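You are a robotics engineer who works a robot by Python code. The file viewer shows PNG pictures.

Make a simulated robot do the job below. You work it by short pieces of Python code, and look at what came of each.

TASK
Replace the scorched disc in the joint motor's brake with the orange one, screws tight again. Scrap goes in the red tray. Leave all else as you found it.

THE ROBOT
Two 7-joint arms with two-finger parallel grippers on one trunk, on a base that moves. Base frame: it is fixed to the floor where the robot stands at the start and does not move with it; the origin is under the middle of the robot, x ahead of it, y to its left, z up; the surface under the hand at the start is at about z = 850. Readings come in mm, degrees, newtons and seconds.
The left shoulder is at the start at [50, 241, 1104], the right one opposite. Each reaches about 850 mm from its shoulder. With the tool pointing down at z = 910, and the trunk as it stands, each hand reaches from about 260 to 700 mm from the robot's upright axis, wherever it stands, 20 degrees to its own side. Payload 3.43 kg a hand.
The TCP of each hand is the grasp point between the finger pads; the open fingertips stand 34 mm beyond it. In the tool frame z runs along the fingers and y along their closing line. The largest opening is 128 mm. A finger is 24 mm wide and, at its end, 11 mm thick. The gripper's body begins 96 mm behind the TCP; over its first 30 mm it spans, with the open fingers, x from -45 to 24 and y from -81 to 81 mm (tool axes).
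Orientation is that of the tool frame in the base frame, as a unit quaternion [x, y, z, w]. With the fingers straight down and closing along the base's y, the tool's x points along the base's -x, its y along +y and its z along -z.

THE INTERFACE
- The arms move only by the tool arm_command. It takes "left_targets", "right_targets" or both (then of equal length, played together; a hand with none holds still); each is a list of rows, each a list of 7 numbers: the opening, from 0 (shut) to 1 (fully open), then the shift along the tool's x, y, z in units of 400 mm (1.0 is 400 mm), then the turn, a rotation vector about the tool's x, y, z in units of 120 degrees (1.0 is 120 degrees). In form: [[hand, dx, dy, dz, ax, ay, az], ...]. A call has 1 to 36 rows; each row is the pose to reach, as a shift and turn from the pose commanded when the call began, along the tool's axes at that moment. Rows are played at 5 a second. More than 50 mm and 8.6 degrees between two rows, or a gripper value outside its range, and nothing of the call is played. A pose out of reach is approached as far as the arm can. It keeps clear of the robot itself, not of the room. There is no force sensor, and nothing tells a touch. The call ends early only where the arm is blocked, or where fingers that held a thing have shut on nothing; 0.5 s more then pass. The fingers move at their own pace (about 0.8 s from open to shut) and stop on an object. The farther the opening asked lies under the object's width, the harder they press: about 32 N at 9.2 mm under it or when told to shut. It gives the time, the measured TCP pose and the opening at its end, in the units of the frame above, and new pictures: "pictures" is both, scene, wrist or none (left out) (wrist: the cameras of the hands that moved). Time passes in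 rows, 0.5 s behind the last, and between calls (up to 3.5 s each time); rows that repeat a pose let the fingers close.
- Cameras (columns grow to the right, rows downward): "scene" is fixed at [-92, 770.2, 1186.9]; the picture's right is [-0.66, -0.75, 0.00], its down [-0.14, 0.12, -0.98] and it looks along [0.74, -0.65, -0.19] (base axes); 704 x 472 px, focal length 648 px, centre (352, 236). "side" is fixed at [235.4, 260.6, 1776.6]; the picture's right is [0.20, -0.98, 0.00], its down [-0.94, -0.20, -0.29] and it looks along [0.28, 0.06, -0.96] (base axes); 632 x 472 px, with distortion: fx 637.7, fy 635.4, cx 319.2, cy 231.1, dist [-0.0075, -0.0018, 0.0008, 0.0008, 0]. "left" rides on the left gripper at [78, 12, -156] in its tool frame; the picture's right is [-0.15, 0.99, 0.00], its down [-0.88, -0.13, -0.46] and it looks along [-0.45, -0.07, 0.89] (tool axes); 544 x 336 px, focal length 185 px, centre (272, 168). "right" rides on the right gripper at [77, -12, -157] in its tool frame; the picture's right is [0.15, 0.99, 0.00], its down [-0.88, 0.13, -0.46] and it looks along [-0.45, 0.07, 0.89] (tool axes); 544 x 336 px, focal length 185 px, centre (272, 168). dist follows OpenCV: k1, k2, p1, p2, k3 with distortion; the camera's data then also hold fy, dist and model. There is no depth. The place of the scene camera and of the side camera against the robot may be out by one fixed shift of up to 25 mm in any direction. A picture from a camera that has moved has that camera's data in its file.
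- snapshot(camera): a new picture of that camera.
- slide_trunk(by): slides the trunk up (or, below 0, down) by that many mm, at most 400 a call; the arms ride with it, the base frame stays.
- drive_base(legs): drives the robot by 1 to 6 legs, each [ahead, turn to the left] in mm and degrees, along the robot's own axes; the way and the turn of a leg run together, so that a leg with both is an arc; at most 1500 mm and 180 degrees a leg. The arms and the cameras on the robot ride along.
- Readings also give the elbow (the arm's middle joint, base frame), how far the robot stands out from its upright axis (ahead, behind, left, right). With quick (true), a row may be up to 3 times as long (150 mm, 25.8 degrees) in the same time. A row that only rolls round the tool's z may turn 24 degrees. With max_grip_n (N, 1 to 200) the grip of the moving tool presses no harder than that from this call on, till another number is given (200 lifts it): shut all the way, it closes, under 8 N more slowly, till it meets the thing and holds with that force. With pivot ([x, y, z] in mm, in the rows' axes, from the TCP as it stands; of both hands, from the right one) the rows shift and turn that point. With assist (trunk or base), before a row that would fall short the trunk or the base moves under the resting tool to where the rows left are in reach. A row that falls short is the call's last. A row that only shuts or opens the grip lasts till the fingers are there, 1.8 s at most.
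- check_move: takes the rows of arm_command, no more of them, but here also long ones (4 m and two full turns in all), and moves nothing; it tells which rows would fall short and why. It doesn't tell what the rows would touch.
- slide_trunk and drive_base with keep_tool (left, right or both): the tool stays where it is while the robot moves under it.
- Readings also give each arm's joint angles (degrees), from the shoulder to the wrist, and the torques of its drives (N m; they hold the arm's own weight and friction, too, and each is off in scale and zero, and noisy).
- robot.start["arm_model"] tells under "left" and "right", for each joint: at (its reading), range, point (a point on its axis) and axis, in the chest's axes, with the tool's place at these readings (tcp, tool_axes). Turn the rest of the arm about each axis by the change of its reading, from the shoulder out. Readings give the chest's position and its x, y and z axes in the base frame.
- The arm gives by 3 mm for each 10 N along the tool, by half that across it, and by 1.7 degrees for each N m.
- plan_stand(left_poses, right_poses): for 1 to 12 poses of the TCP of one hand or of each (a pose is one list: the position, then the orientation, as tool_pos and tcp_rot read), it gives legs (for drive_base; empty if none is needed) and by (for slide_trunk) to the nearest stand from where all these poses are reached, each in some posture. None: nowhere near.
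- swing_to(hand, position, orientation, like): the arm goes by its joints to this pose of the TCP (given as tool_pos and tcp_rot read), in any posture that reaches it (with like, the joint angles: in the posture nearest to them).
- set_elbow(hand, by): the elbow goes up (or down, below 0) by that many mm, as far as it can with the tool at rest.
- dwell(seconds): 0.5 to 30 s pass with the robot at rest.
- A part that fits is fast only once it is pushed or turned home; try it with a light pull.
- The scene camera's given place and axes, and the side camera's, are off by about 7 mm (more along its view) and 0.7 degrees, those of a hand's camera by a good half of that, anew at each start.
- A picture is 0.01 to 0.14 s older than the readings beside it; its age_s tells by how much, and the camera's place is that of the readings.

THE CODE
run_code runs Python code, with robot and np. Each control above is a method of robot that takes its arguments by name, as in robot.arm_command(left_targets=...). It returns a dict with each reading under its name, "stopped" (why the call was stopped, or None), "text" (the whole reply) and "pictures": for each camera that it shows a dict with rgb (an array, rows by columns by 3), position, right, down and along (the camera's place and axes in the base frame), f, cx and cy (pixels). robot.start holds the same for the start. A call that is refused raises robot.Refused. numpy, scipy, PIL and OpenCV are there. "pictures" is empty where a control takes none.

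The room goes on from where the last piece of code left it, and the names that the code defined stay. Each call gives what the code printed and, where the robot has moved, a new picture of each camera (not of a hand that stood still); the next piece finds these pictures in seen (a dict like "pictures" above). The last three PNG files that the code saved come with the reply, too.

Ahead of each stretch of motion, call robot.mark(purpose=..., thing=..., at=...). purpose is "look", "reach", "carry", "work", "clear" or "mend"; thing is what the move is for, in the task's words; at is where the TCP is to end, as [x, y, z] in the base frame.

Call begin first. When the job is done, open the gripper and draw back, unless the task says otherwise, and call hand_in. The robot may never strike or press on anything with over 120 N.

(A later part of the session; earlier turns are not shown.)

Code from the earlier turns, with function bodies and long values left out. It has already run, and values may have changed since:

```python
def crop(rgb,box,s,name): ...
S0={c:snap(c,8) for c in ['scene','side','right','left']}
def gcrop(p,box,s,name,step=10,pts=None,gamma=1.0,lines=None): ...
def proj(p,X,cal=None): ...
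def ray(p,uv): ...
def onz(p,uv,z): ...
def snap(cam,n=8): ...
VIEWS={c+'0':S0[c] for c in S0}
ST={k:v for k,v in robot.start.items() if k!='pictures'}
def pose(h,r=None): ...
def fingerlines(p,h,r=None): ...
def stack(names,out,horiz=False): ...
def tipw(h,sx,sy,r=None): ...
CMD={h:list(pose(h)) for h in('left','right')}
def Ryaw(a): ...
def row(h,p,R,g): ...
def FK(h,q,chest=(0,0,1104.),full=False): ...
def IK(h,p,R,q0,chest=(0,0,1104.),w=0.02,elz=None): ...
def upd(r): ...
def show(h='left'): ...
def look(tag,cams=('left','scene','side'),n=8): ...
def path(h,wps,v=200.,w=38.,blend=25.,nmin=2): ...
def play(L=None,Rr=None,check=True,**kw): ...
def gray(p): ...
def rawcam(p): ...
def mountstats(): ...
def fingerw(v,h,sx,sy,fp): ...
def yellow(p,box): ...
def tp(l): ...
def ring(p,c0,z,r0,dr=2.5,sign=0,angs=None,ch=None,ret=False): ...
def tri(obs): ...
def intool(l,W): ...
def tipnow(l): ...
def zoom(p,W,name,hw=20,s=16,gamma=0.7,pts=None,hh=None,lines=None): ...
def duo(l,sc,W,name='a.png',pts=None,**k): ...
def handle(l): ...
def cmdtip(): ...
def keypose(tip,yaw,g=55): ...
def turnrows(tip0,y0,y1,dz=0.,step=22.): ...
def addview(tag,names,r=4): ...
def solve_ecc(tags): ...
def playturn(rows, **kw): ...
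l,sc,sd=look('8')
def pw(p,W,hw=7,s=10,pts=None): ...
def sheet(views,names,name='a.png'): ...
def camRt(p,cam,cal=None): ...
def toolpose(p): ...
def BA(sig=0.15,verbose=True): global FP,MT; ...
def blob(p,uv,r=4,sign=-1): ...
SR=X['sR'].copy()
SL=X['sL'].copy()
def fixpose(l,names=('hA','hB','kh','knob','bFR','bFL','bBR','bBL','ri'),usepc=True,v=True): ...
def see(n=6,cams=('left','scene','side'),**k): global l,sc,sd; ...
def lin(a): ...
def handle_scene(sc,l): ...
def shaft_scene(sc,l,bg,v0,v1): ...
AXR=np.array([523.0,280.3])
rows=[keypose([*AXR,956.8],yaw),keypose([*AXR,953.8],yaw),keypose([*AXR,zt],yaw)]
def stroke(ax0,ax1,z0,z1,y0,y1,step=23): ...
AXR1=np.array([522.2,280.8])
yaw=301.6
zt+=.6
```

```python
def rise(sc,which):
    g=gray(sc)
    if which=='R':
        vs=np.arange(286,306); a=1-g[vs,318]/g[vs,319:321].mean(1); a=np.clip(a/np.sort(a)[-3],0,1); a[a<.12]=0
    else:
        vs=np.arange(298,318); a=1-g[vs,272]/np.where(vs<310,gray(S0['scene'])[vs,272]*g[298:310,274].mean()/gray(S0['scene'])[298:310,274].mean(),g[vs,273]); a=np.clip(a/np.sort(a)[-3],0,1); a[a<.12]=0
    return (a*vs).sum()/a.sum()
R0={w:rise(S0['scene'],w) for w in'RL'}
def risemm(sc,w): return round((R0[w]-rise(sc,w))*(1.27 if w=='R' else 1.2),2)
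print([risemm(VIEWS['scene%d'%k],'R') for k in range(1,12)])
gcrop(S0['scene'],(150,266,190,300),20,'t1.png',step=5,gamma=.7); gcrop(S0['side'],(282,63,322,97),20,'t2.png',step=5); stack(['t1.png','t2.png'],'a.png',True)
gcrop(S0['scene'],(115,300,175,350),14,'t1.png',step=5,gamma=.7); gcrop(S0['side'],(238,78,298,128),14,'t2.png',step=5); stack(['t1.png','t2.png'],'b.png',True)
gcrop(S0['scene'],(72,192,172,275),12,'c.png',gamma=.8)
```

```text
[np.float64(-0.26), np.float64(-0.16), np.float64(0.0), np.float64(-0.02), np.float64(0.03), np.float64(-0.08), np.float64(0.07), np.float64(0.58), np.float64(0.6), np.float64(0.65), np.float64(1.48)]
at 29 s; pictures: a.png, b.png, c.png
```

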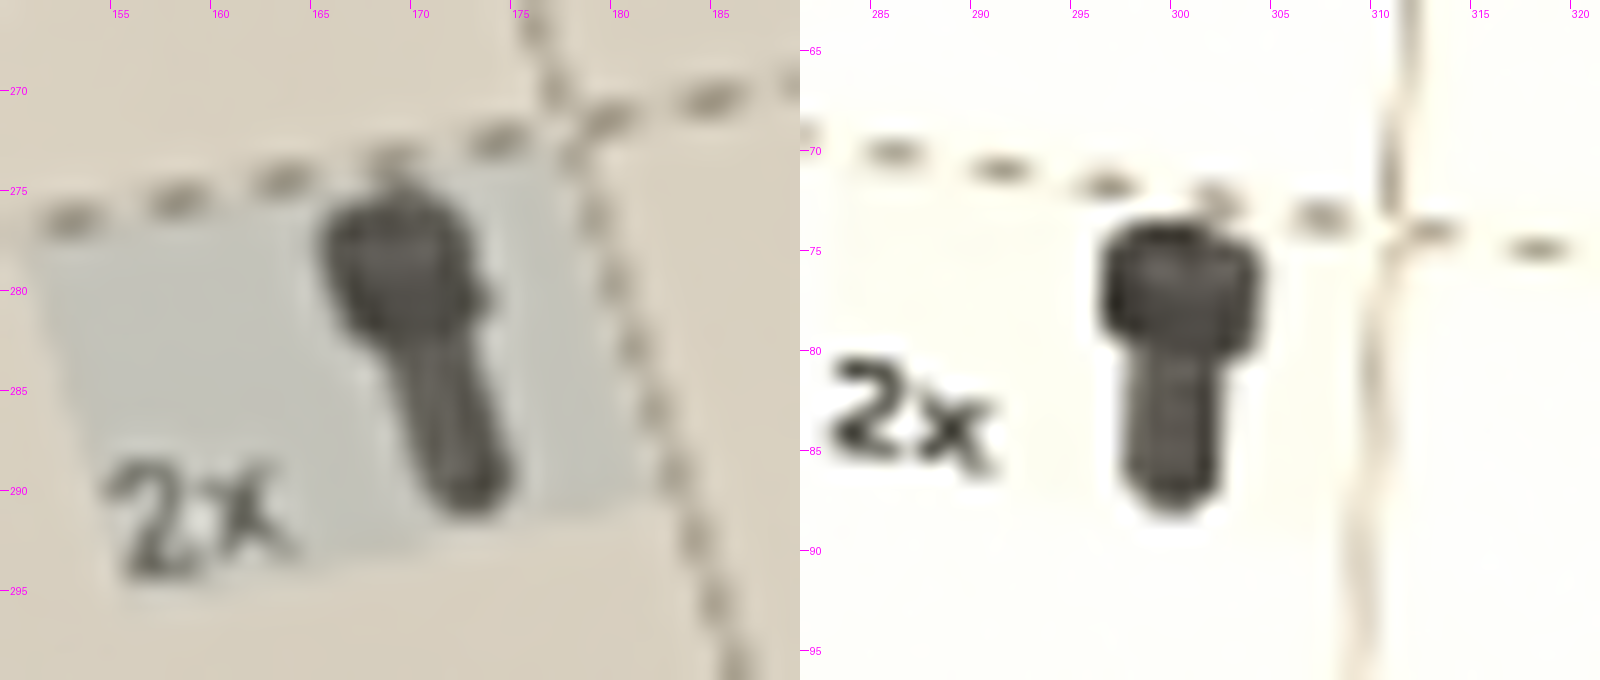

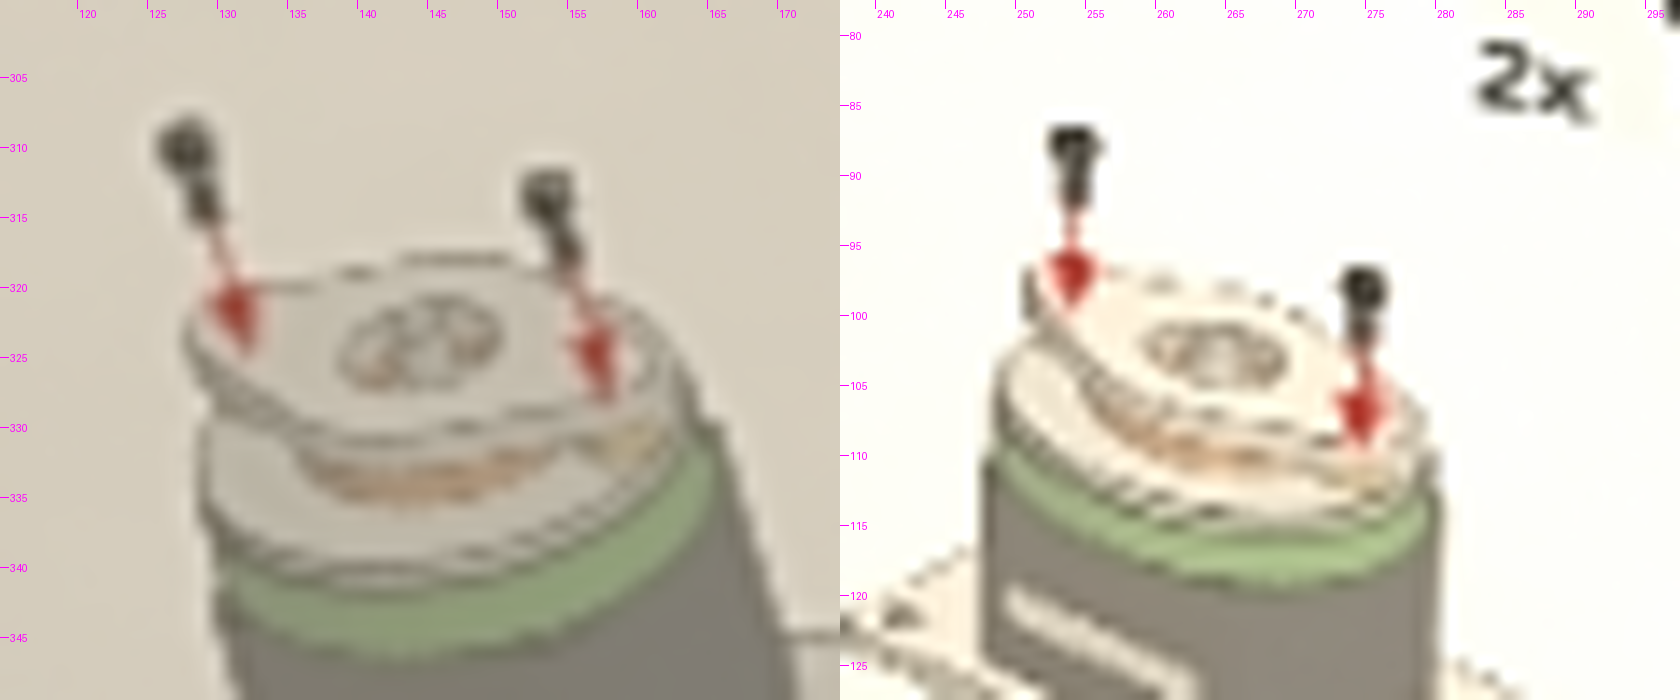

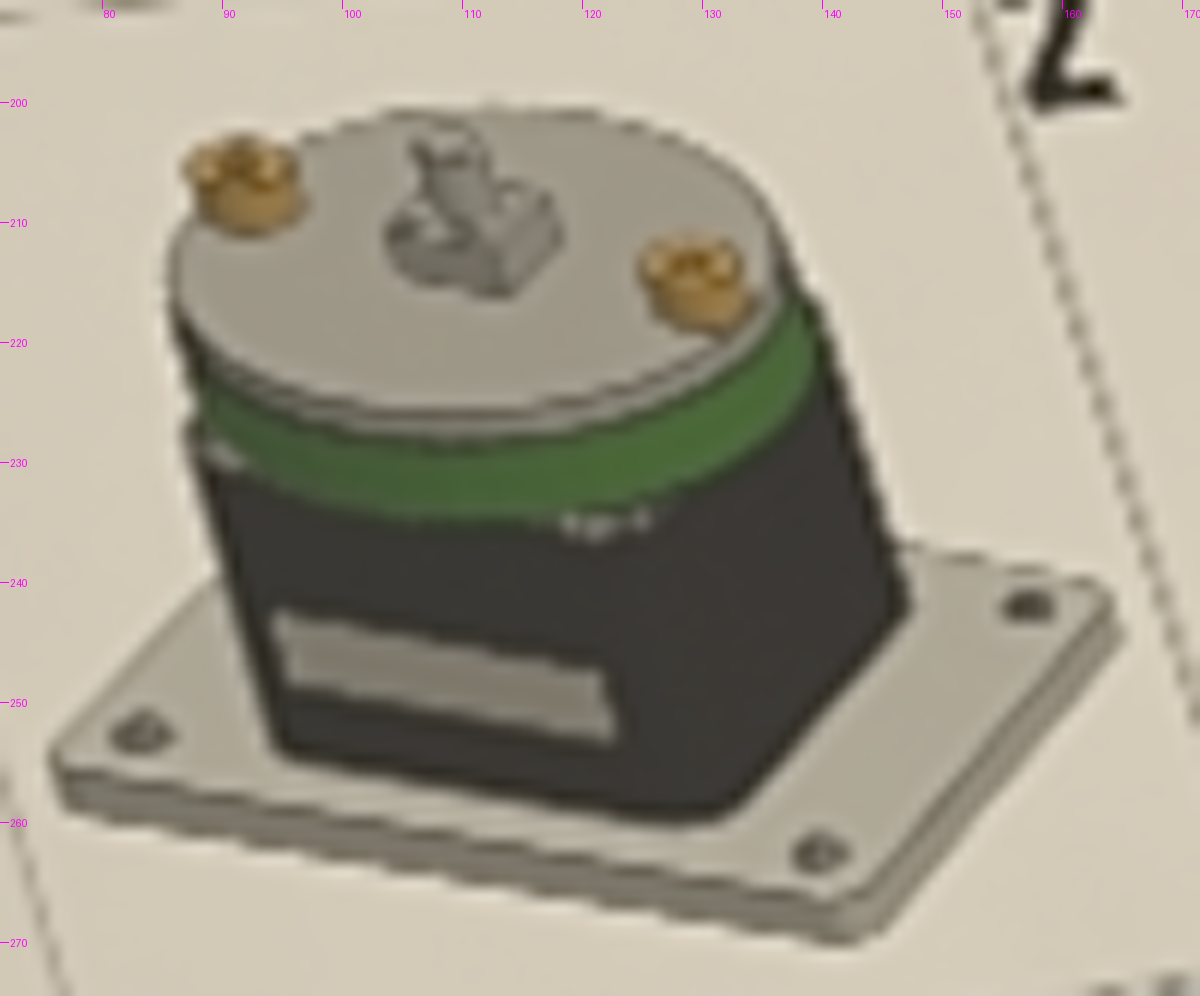

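```python
def reseat(ax1,ax0,z,y1,y0,lift=8.5,zback=None):
    zb=z if zback is None else zback
    return [keypose([*ax1,z+3],y1),keypose([*ax1,z+lift],y1)]+stroke(ax1,ax0,z+lift,zb+lift-.5,y1,y0)+[keypose([*ax0,zb+5.3],y0),keypose([*ax0,zb+2.3],y0),keypose([*ax0,zb],y0)]
def rep(S,w): 
    d=tipnow(l)-S; print('  tip-S',d,'rise',risemm(sc,w),'handle',handle(l)[:2],'hs %.2f'%handle_scene(sc,l),'tq',ST['left_joint torques'][4:],'open',ST['left_opening']); return d
def cycle(S,w,ax0,ax1,name,dz=.72):
    global yaw,zt
    robot.mark(purpose='work',thing=name+': reset the key for the next stroke',at=keypose([*ax0,zt],-.4)[0].tolist())
    playturn(reseat(ax1,ax0,zt,yaw,-0.4)); yaw=-0.4; see(cams=('left','scene'),v=False); d=rep(S,w)
    if d[2]-risemm(sc,w)>-1.2 or np.linalg.norm(d[:2])>1.3 or ST['stopped']: print('not seated'); return False
    robot.mark(purpose='work',thing=name+': unscrew with the key',at=CMD['left'][0].tolist())
    playturn(stroke(ax0,ax1,zt,zt+dz,yaw,301.6)); yaw=301.6; zt+=dz; see(cams=('left','scene'),v=False); rep(S,w); return not ST['stopped']
AXR1=np.array([522.0,280.7])
cycle(SR,'R',AXR,AXR1,'right screw')
duo(l,sc,SR,pts=[SR,tipnow(l)])
```

```text
view 12
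tool [ 523.1   282.41 1063.06] [-0.03 -0.26 -0.41] minus cmd [-0.31  0.22  1.61] [-0.03 -0.26 -0.01]
  tip-S [ 0.26 -0.02 -1.13] rise 1.49 handle [266.88 152.37] hs -0.47 tq [0.01, -0.07, 0.05] open 75.1
view 13
tool [ 523.74  281.17 1063.69] [  0.2   -0.57 -57.91] minus cmd [-0.09 -0.18  1.52] [-0.1  -0.57  0.49]
  tip-S [ 0.33 -0.03 -0.51] rise 2.3 handle [268.16 152.41] hs 0.55 tq [-0.01, 0.32, 0.09] open 75.1
at 37 s; pictures: scene, side, a.png
```

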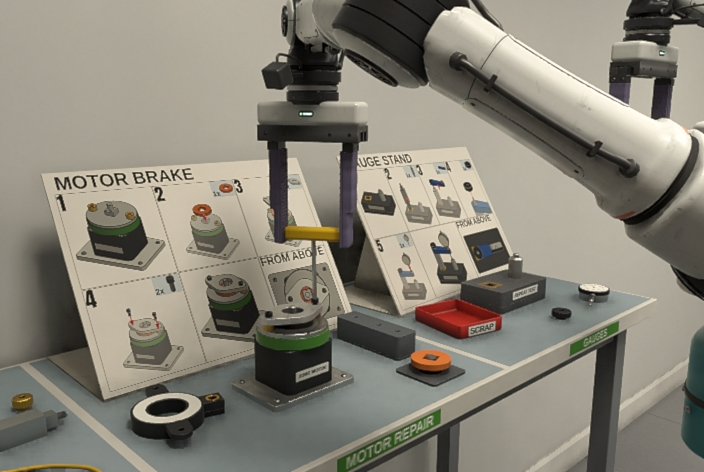

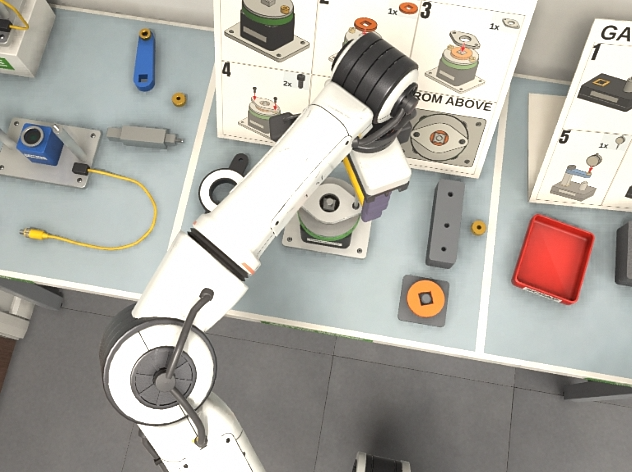

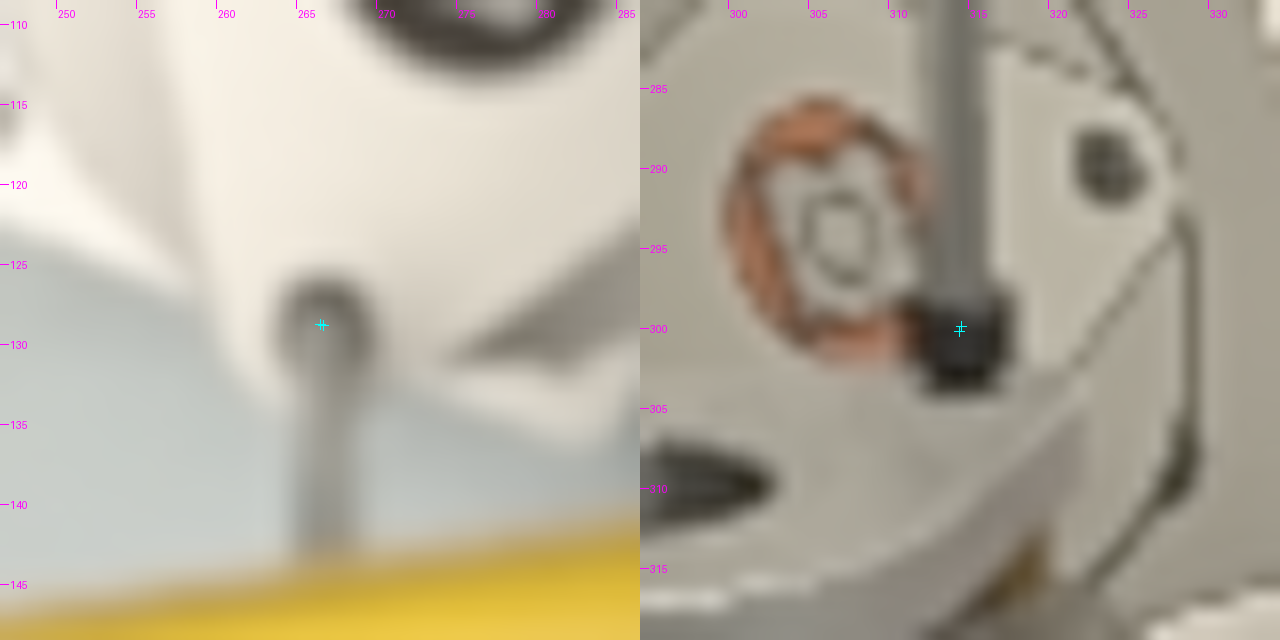

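```python
for i in range(3):
    r0=risemm(sc,'R')
    if not cycle(SR,'R',AXR,AXR1,'right screw',dz=.83): break
    if risemm(sc,'R')-r0<0.5: print('rise stalls'); break
duo(l,sc,SR,pts=[SR,tipnow(l)])
```

```text
view 14
tool [ 523.28  282.7  1064.02] [-0.17 -0.12 -0.38] minus cmd [-0.13  0.5   1.85] [-0.17 -0.12  0.02]
  tip-S [ 0.17 -0.01 -0.16] rise 2.31 handle [266.9  152.34] hs -0.41 tq [-0.01, 0.23, 0.07] open 75.1
view 15
tool [ 523.75  280.76 1064.53] [  0.36  -0.44 -58.15] minus cmd [-0.08 -0.6   1.53] [ 0.1  -0.53  0.25]
  tip-S [ 0.28 -0.06  0.32] rise 2.75 handle [268.21 152.38] hs 0.51 tq [0.05, 0.55, 0.07] open 75.1
rise stalls
at 44 s; pictures: scene, side, a.png
```

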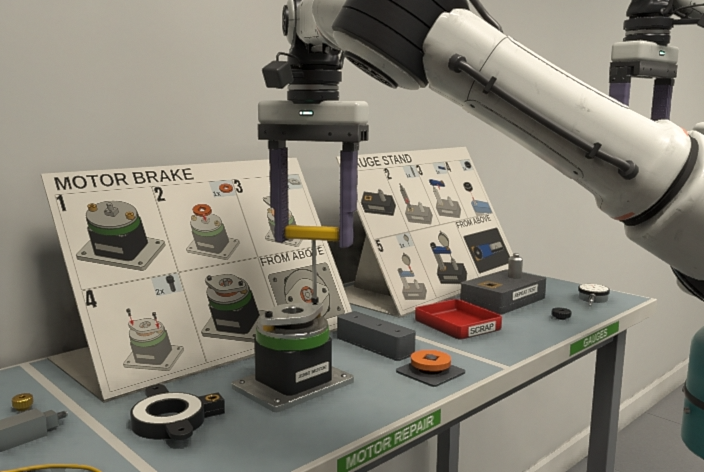

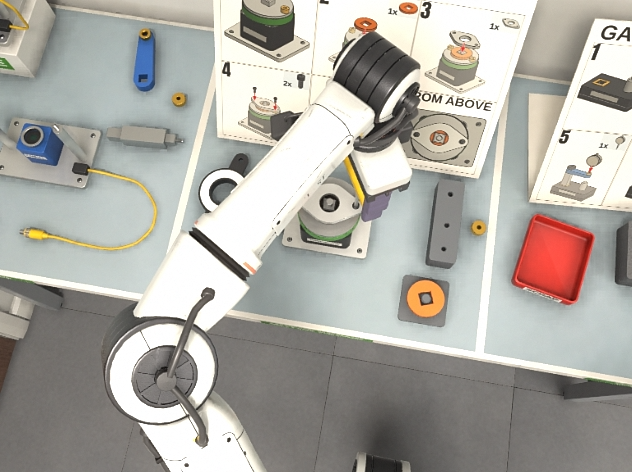

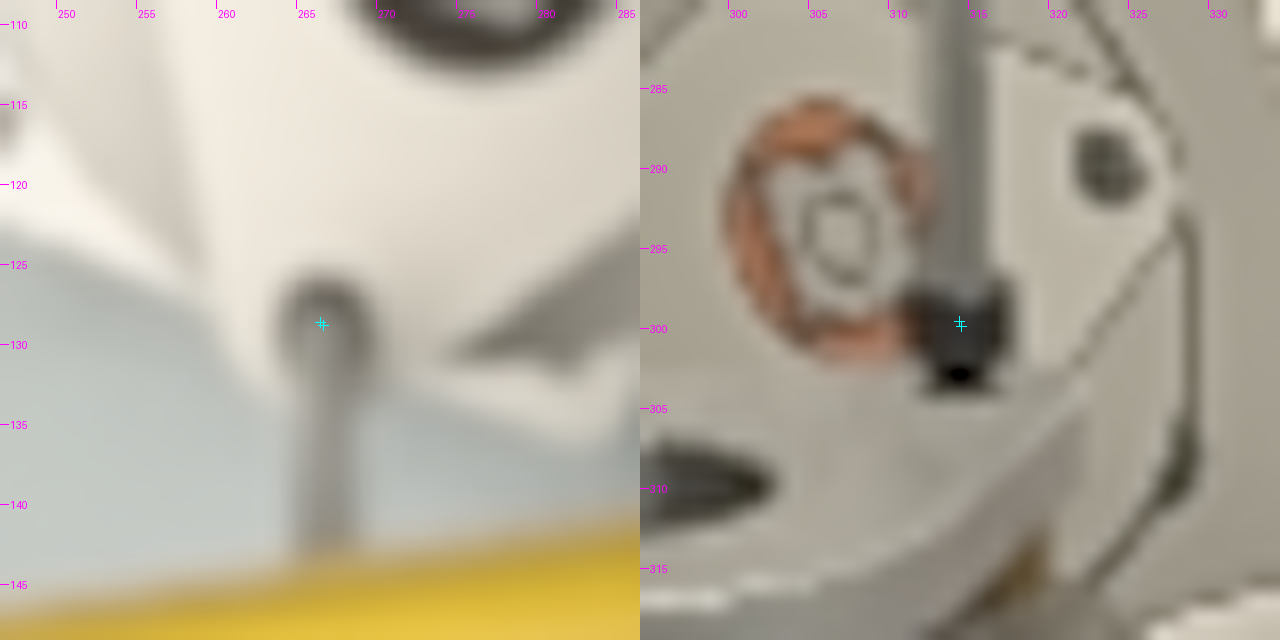

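```python
def height(S,w): return (risemm(sc,w)+(tipnow(l)-S)[2]+2.7-0.5*1.25*(handle_scene(sc,l)-0.5))/2
for i in range(3):
    r0=height(SR,'R')
    if not cycle(SR,'R',AXR,AXR1,'right screw',dz=.72): break
    print('   height',height(SR,'R'))
    if height(SR,'R')-r0<0.42: print('rise stalls'); break
duo(l,sc,SR,pts=[SR,tipnow(l)])
```

```text
view 16
tool [ 523.69  282.39 1064.96] [-0.08  0.06 -0.23] minus cmd [0.28 0.19 1.96] [-0.08  0.06  0.17]
  tip-S [ 0.26 -0.14  0.78] rise 2.79 handle [266.89 152.33] hs -0.28 tq [-0.04, -0.09, 0.09] open 75.1
view 17
tool [ 524.09  280.93 1065.38] [  0.2   -0.31 -58.11] minus cmd [ 0.26 -0.43  1.66] [ 0.02 -0.35  0.29]
  tip-S [ 0.27 -0.05  1.18] rise 3.63 handle [268.19 152.37] hs 0.74 tq [0.02, 0.42, -0.01] open 75.1
   height 3.6783387707780753
view 18
tool [ 523.13  282.37 1065.7 ] [-0.07 -0.22 -0.41] minus cmd [-0.28  0.17  1.98] [-0.07 -0.22 -0.01]
  tip-S [ 0.23 -0.13  1.52] rise 3.65 handle [266.88 152.33] hs -0.31 tq [-0.1, 0.25, 0.02] open 75.0
view 19
tool [ 523.68  280.83 1065.89] [  0.27  -0.53 -58.15] minus cmd [-0.15 -0.53  1.45] [-0.02 -0.56  0.25]
  tip-S [ 0.27 -0.22  1.69] rise 4.57 handle [268.27 152.36] hs 0.33 tq [-0.05, 0.26, 0.06] open 75.0
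   height 4.532082710997734
view 20
tool [ 523.76  282.58 1066.41] [-0.09  0.02 -0.39] minus cmd [0.34 0.38 1.97] [-0.09  0.02  0.01]
  tip-S [0.39 0.05 2.23] rise 4.71 handle [266.87 152.31] hs -0.21 tq [-0.04, -0.01, 0.09] open 75.0
view 21
tool [ 523.9   280.73 1065.89] [  0.25  -0.14 -57.98] minus cmd [ 0.07 -0.62  0.73] [ 0.15 -0.23  0.42]
  tip-S [-0.15 -0.    1.7 ] rise 4.2 handle [268.17 152.36] hs 0.34 tq [-0.07, 0.28, 0.05] open 75.0
   height 4.350113142912268
rise stalls
at 68 s; pictures: scene, side, a.png
```

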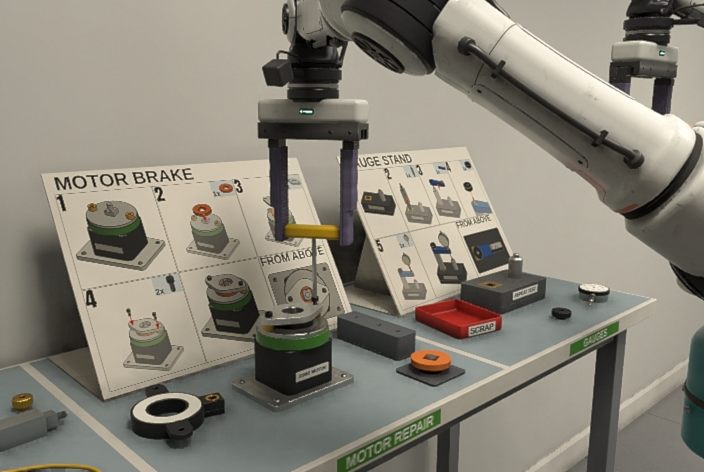

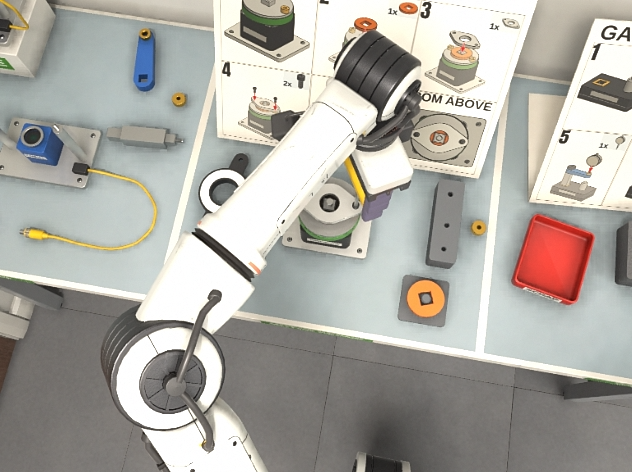

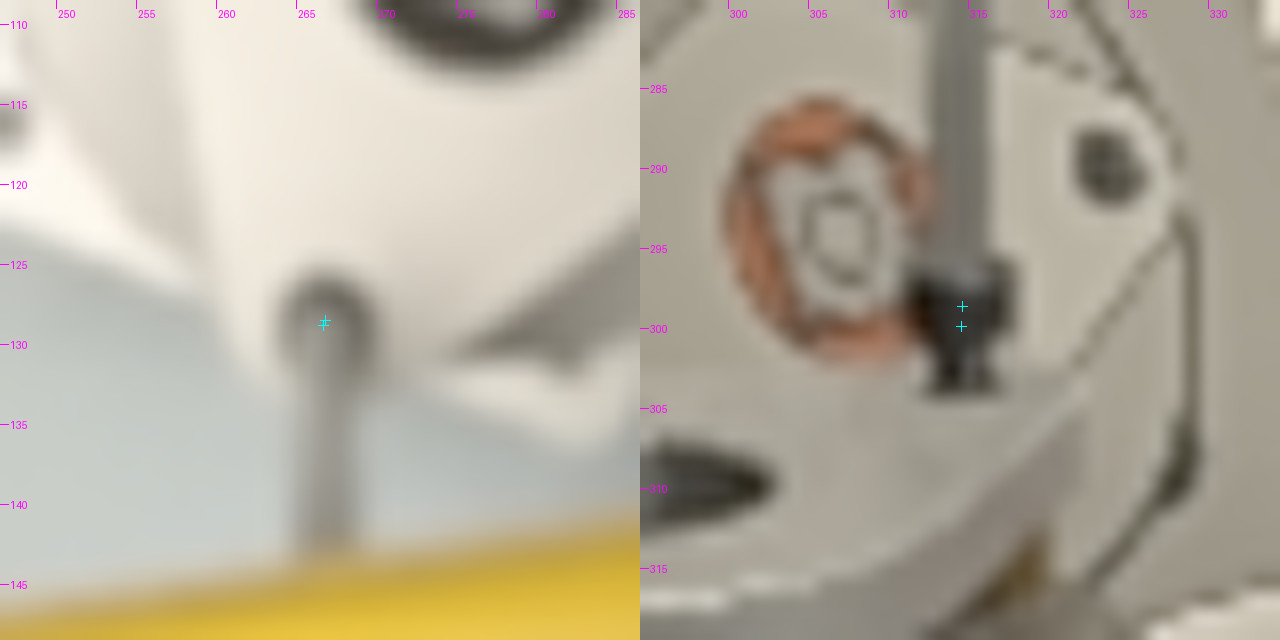

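```python
AXL=SL[:2]+(AXR-SR[:2]); AXL1=SL[:2]+(AXR1-SR[:2]); print(zt,AXL)
robot.mark(purpose='carry',thing='T-handle hex key to the left screw',at=keypose([*AXL,958.8],1.6)[0].tolist())
rows=[keypose([*AXR1,zt+3],yaw),keypose([*AXR1,zt+8],yaw),keypose([*AXR1,zt+13],yaw)]+stroke(AXR1,AXL,zt+13,964,yaw,1.6)+[keypose([*AXL,961],1.6),keypose([*AXL,958.8],1.6)]
playturn(rows); yaw=1.6; show(); see(); rep(SL,'L'); print(risemm(sc,'R'))
duo(l,sc,SL,pts=[SL,tipnow(l)]); duo(l,sc,SR,'b.png')
```

```text
955.8100000000002 [521.22 353.9 ]
Traceback (most recent call last):
  File "code33", line 5, in <module>
    playturn(rows); yaw=1.6; show(); see(); rep(SL,'L'); print(risemm(sc,'R'))
    ~~~~~~~~^^^^^^
  File "code22", line 24, in playturn
    r=upd(robot.arm_command(left_targets=out,**kw)); CMD['left']=[np.array(rows[-1][0],float),rows[-1][1]]; GRIP['left']=rows[-1][2]
          ~~~~~~~~~~~~~~~~~^^^^^^^^^^^^^^^^^^^^^^^
Refused: row 4 steps farther than a row can; nothing moved
at 68 s; pictures: scene, side
```

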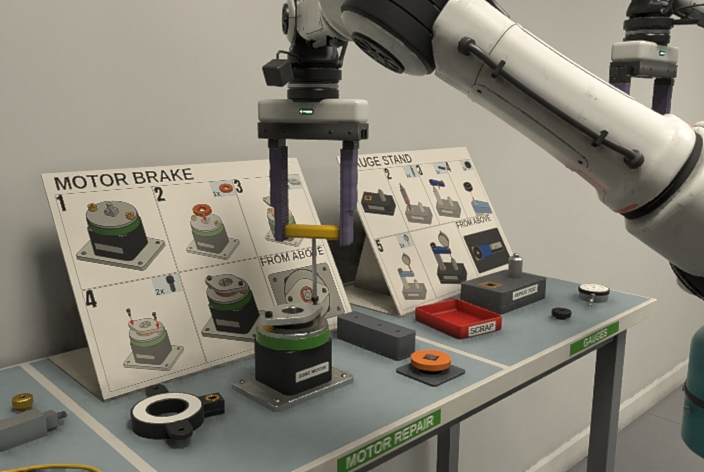

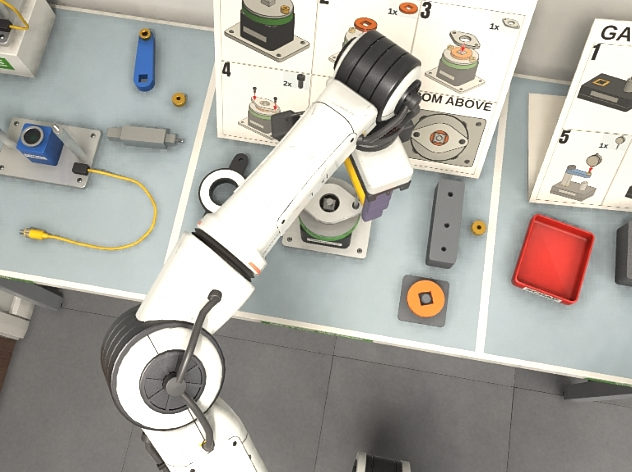

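```python
rows=[keypose([*AXR1,zt+3],yaw),keypose([*AXR1,zt+9],yaw),keypose([*AXR1,zt+14],yaw)]+stroke(AXR1,AXL,zt+15,965,yaw,1.6)+[keypose([*AXL,961.5],1.6),keypose([*AXL,959],1.6)]
playturn(rows,quick=True); yaw=1.6; show(); see(); rep(SL,'L'); print(risemm(sc,'R'))
duo(l,sc,SL,pts=[SL,tipnow(l)]); duo(l,sc,SR,'b.png')
```

```text
t 72.6 stopped None | pos [ 521.3  357.5 1068.4] rot [ 0.   -0.11  1.83] open 75.0 
  q [118.0, 46.8, -98.8, 69.8, -76.0, 107.4, -154.5] tq [9.39, -4.27, 4.38, -1.26, -0.04, -0.06, 0.09] chest [-0.2, -0.9, 1104.8]
view 22
fix ['hA', 'hB', 'kh', 'knob', 'bFR', 'bFL', 'bBL', 'ri', 'pc'] [ 1.21 -0.52 -0.56  0.11  0.03  0.1 ] rms 0.08
tool [ 520.3   356.54 1068.12] [0.17 0.02 1.89] minus cmd [-1.26  0.73 -0.23] [0.17 0.02 0.29]
  tip-S [-1.22  0.86  3.78] rise 0.01 handle [266.27 152.32] hs -0.07 tq [-0.04, -0.06, 0.09] open 75.0
4.89
at 73 s; pictures: scene, left, side, a.png, b.png
```

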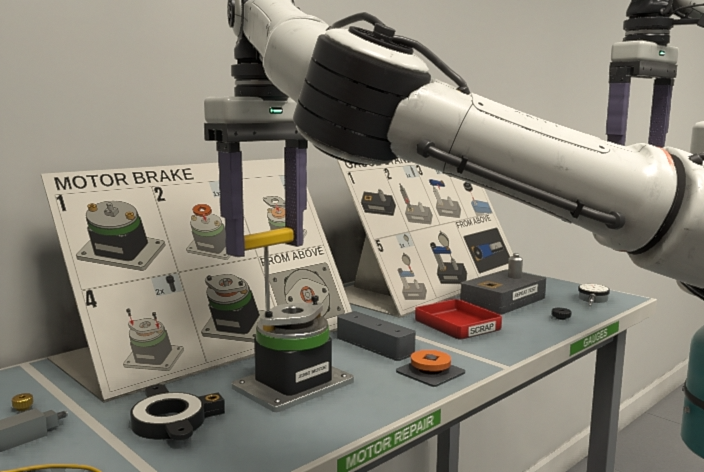

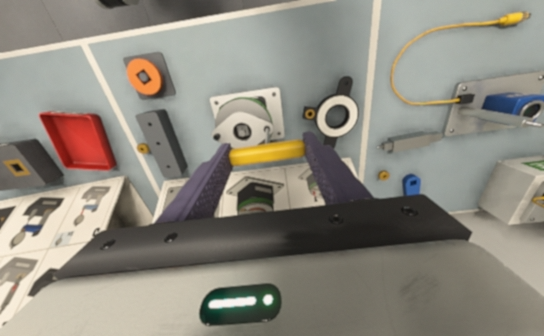

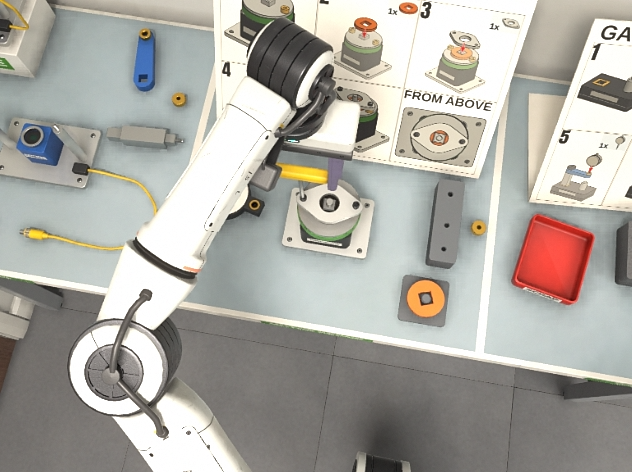

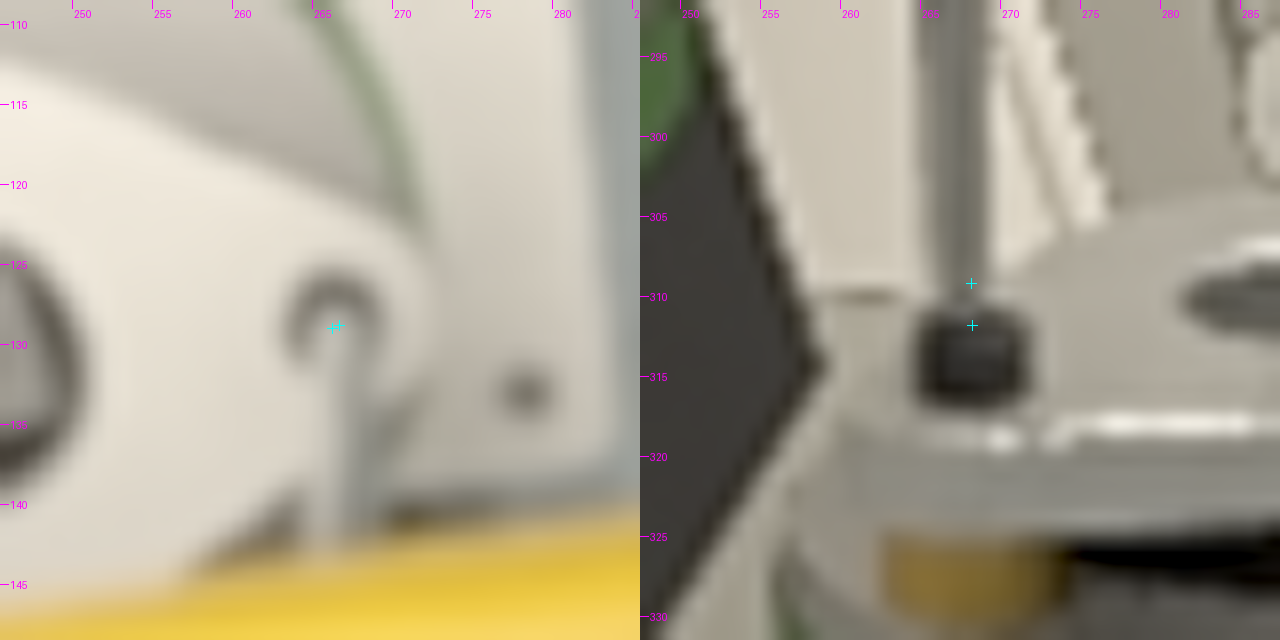

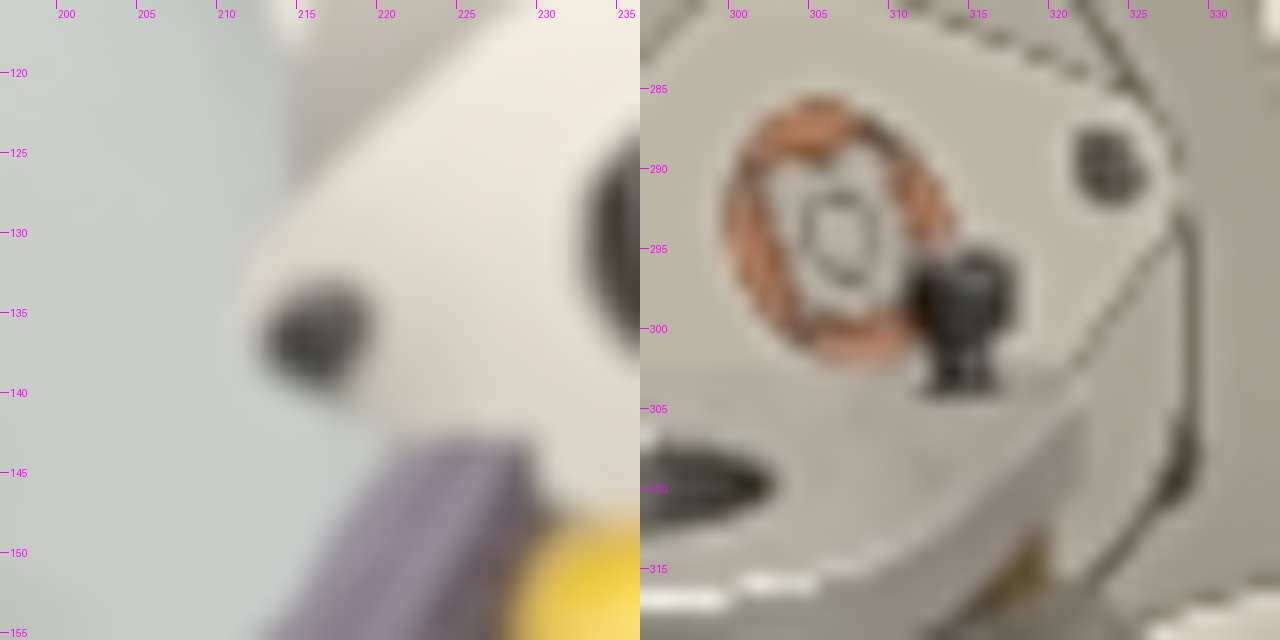

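```python
print(shaft_scene(sc,l,S0['scene'],298,307),shaft_scene(sc,l,S0['scene'],250,275))
for k in['12','16','20']: print(k,shaft_scene(VIEWS['scene'+k],VIEWS['left'+k],S0['scene'],278,287),shaft_scene(VIEWS['scene'+k],VIEWS['left'+k],S0['scene'],243,262))
t,R=toolpose(l)
zoom(sd,SL,'t1.png',pts=[SL,tipnow(l)],lines=[np.array([tipnow(l),t+R.apply([.3,0,20])])]); zoom(sd,SL,'t2.png'); stack(['t1.png','t2.png'],'a.png',True)
for k in['5','9','22']: print(k,gray(VIEWS['left'+k])[122:134,266:268].mean(1).round(0))
```

```text
(array([-0.77,  4.22]), 9) (array([-0.4 ,  4.26]), 15)
12 (array([-0.07,  3.87]), 5) (array([-0.06,  3.94]), 12)
16 (array([-0.12,  3.89]), 5) (array([-0.11,  4.06]), 12)
20 (array([-0.02,  3.93]), 5) (array([0.07, 4.01]), 12)
5 [212. 208. 187. 135.  88. 105. 146. 160. 156. 152. 150. 147.]
9 [203. 203. 200. 180. 135. 114. 137. 150. 151. 150. 150. 149.]
22 [197. 205. 196. 165. 112.  88. 120. 149. 158. 156. 155. 156.]
at 73 s; pictures: a.png
```

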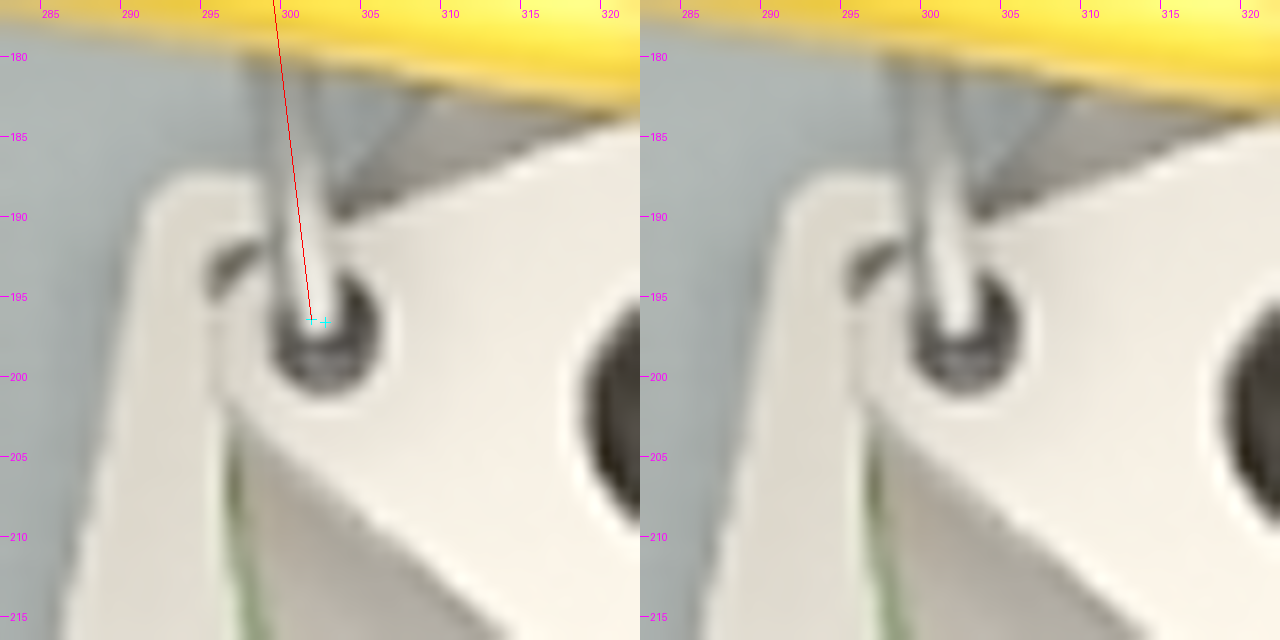

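```python
AXL=AXL+[0.3,-0.9]; zt=951.2
robot.mark(purpose='work',thing='left screw: seat the key',at=keypose([*AXL,zt],yaw)[0].tolist())
playturn([keypose([*AXL,957.2],yaw),keypose([*AXL,954],yaw),keypose([*AXL,zt],yaw)]); show(); see(); rep(SL,'L')
print(shaft_scene(sc,l,S0['scene'],298,307),shaft_scene(sc,l,S0['scene'],255,275))
duo(l,sc,SL,pts=[SL,tipnow(l)])
```

```text
t 73.5 stopped None | pos [ 521.2  354.7 1061.8] rot [0.11 0.11 1.95] open 75.0 
  q [117.3, 46.8, -98.9, 70.1, -76.1, 106.9, -154.2] tq [8.63, -5.59, 3.83, -1.6, -0.05, -0.22, 0.01] chest [-0.5, -0.9, 1104.9]
view 23
fix ['hA', 'hB', 'kh', 'knob', 'bFR', 'bFL', 'bBL', 'ri', 'pc'] [-0.19 -0.41 -0.38  0.03  0.09 -0.02] rms 0.09
tool [ 521.22  355.59 1061.69] [0.13 0.16 1.95] minus cmd [-0.65  0.68  1.14] [0.13 0.16 0.35]
  tip-S [-0.56 -0.16 -2.65] rise -0.01 handle [266.33 152.32] hs -0.30 tq [-0.05, -0.22, 0.01] open 75.0
(array([-0.65,  4.43]), 9) (array([-0.31,  4.25]), 11)
at 73 s; pictures: scene, left, side, a.png
```

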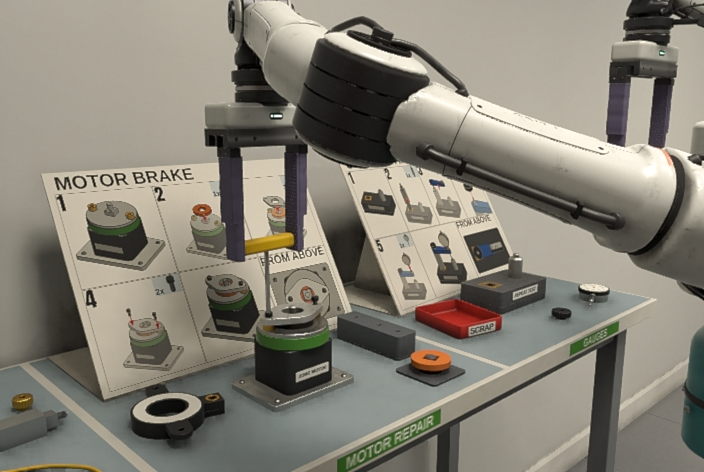

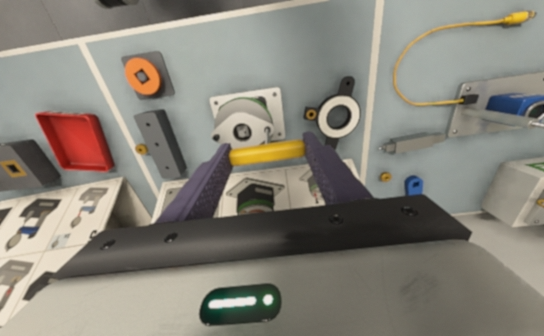

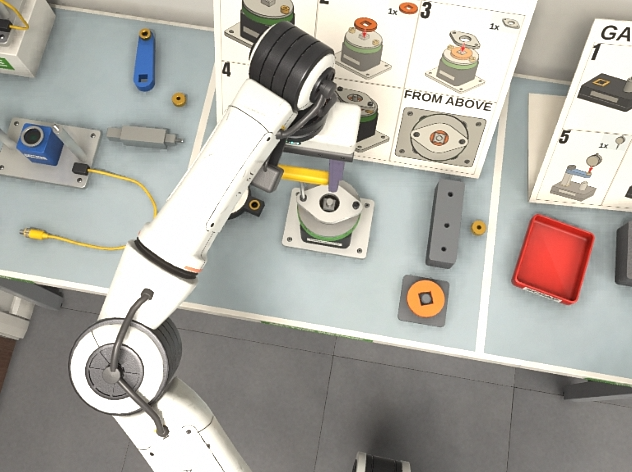

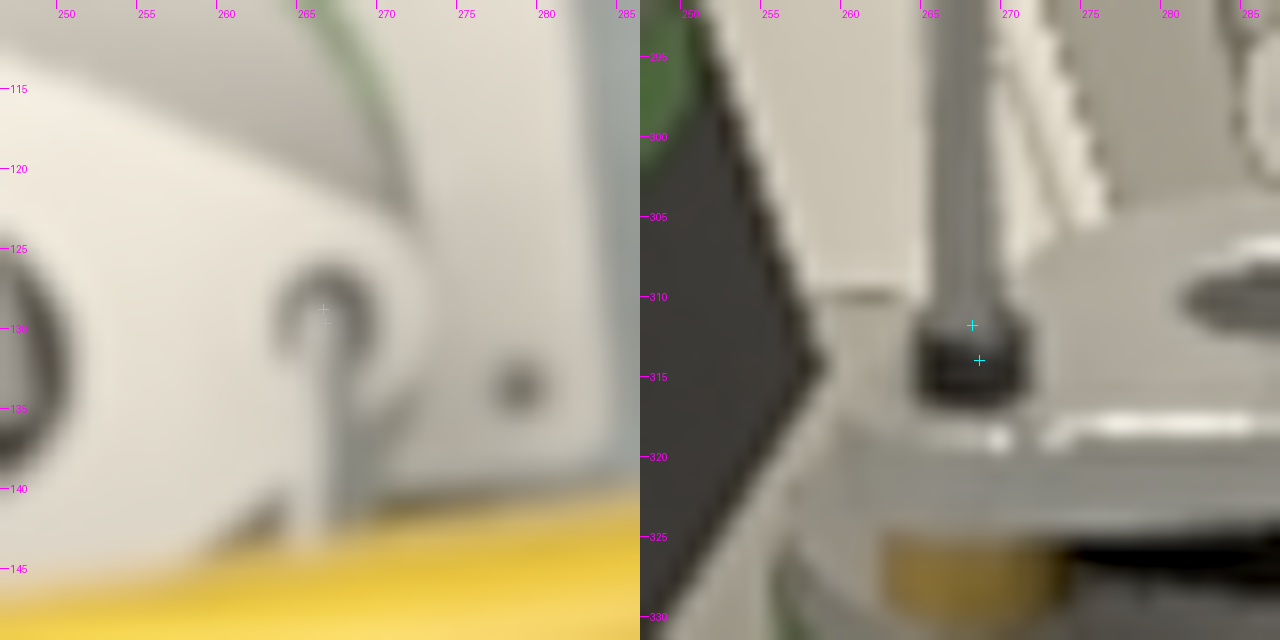

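```python
AXL1=np.array([520.3,354.1])
robot.mark(purpose='work',thing='left screw: unscrew with the key',at=CMD['left'][0].tolist())
playturn(stroke(AXL,AXL1,zt,zt+.4,yaw,301.6)); yaw=301.6; zt+=.4; show(); see(cams=('left','scene')); rep(SL,'L'); print('   height',height(SL,'L'))
if risemm(sc,'L')>0.3:
    cycle(SL,'L',AXL,AXL1,'left screw',dz=.8); print('   height',height(SL,'L'))
duo(l,sc,SL,pts=[SL,tipnow(l)])
```

```text
t 76.8 stopped None | pos [ 522.7  354.9 1063.3] rot [  0.24   0.   -58.31] open 75.0 
  q [131.2, 42.9, -124.0, 70.3, -62.0, 96.6, 141.9] tq [8.3, -6.95, 3.35, -2.64, 0.12, 0.0, 0.05] chest [-0.4, -1.0, 1104.8]
view 24
fix ['hA', 'hB', 'bFL', 'bBL', 'ri'] [-1.01  0.27 -0.66  0.1   0.07  0.01] rms 0.05
tool [ 522.03  354.53 1062.86] [  0.45   0.06 -58.3 ] minus cmd [-0.1  -0.23  1.91] [ 0.4  -0.16  0.1 ]
  tip-S [-0.36  0.69 -1.48] rise 0.61 handle [268.7  152.05] hs 1.31 tq [0.12, 0.0, 0.05] open 75.0
   height 0.6612019140334418
view 25
tool [ 521.69  355.02 1066.05] [ 0.   -0.2  -0.34] minus cmd [-0.24  0.13  5.1 ] [ 0.   -0.2   0.06]
  tip-S [ 0.53 -0.94  1.71] rise 0.24 handle [266.31 152.32] hs -0.42 tq [0.06, -0.11, 0.04] open 75.0
not seated
   height 2.6129121150651318
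at 81 s; pictures: scene, left, side, a.png
```

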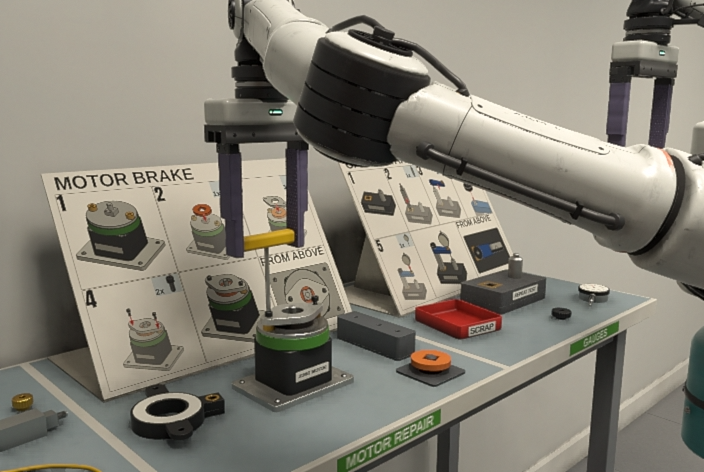

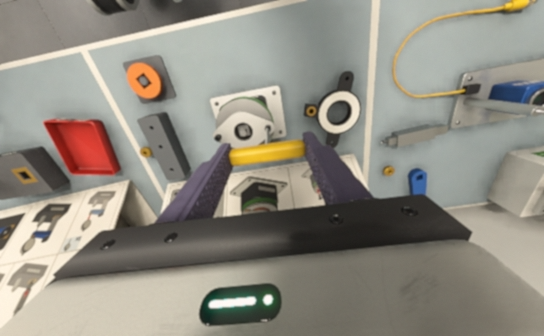

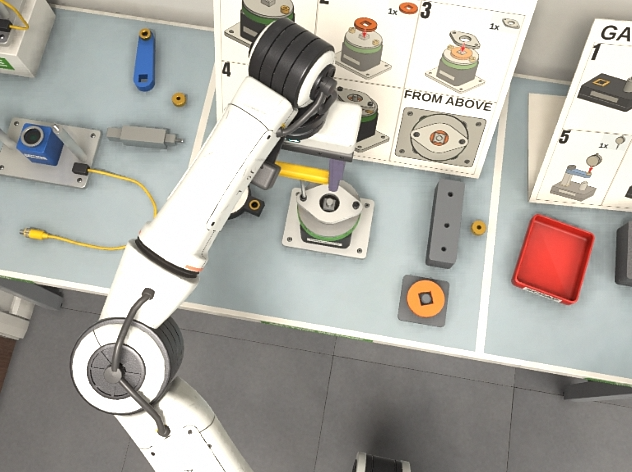

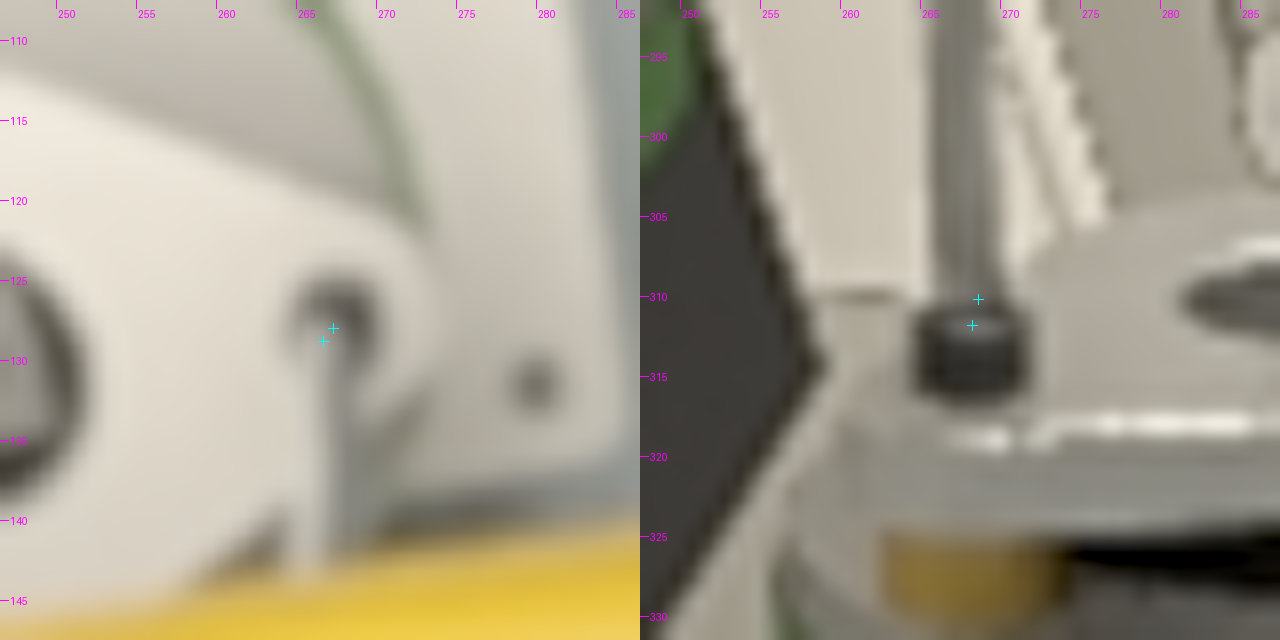

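```python
old=AXL.copy(); AXL=AXL+[-0.75,0.55]
robot.mark(purpose='mend',thing='left screw: key landed on the rim, seat it',at=keypose([*AXL,zt],yaw)[0].tolist())
playturn([keypose([*old,zt+5],yaw),keypose([*AXL,zt+6.3],yaw),keypose([*AXL,zt+5],yaw),keypose([*AXL,zt+2.3],yaw),keypose([*AXL,zt],yaw)]); show(); see(); rep(SL,'L')
print(shaft_scene(sc,l,S0['scene'],298,307))
duo(l,sc,SL,pts=[SL,tipnow(l)])
```

```text
t 82.1 stopped None | pos [ 520.1  355.8 1062.8] rot [-0.11  0.   -0.34] open 75.0 
  q [117.0, 47.0, -98.1, 70.2, -76.4, 107.1, -156.3] tq [7.88, -4.07, 3.74, -1.01, -0.02, -0.08, 0.08] chest [-0.2, -0.2, 1105.5]
view 26
fix ['hA', 'hB', 'kh', 'knob', 'bFR', 'bFL', 'bBL', 'ri', 'pc'] [ 0.64 -0.48  0.15  0.03  0.05  0.1 ] rms 0.07
tool [ 521.04  355.87 1062.24] [-0.08  0.05 -0.23] minus cmd [-0.14  0.43  1.29] [-0.08  0.05  0.17]
  tip-S [-0.6  -0.25 -2.1 ] rise 0.24 handle [266.37 152.32] hs -0.56 tq [-0.02, -0.08, 0.08] open 75.0
(array([-0.59,  4.46]), 9)
at 82 s; pictures: scene, left, side, a.png
```

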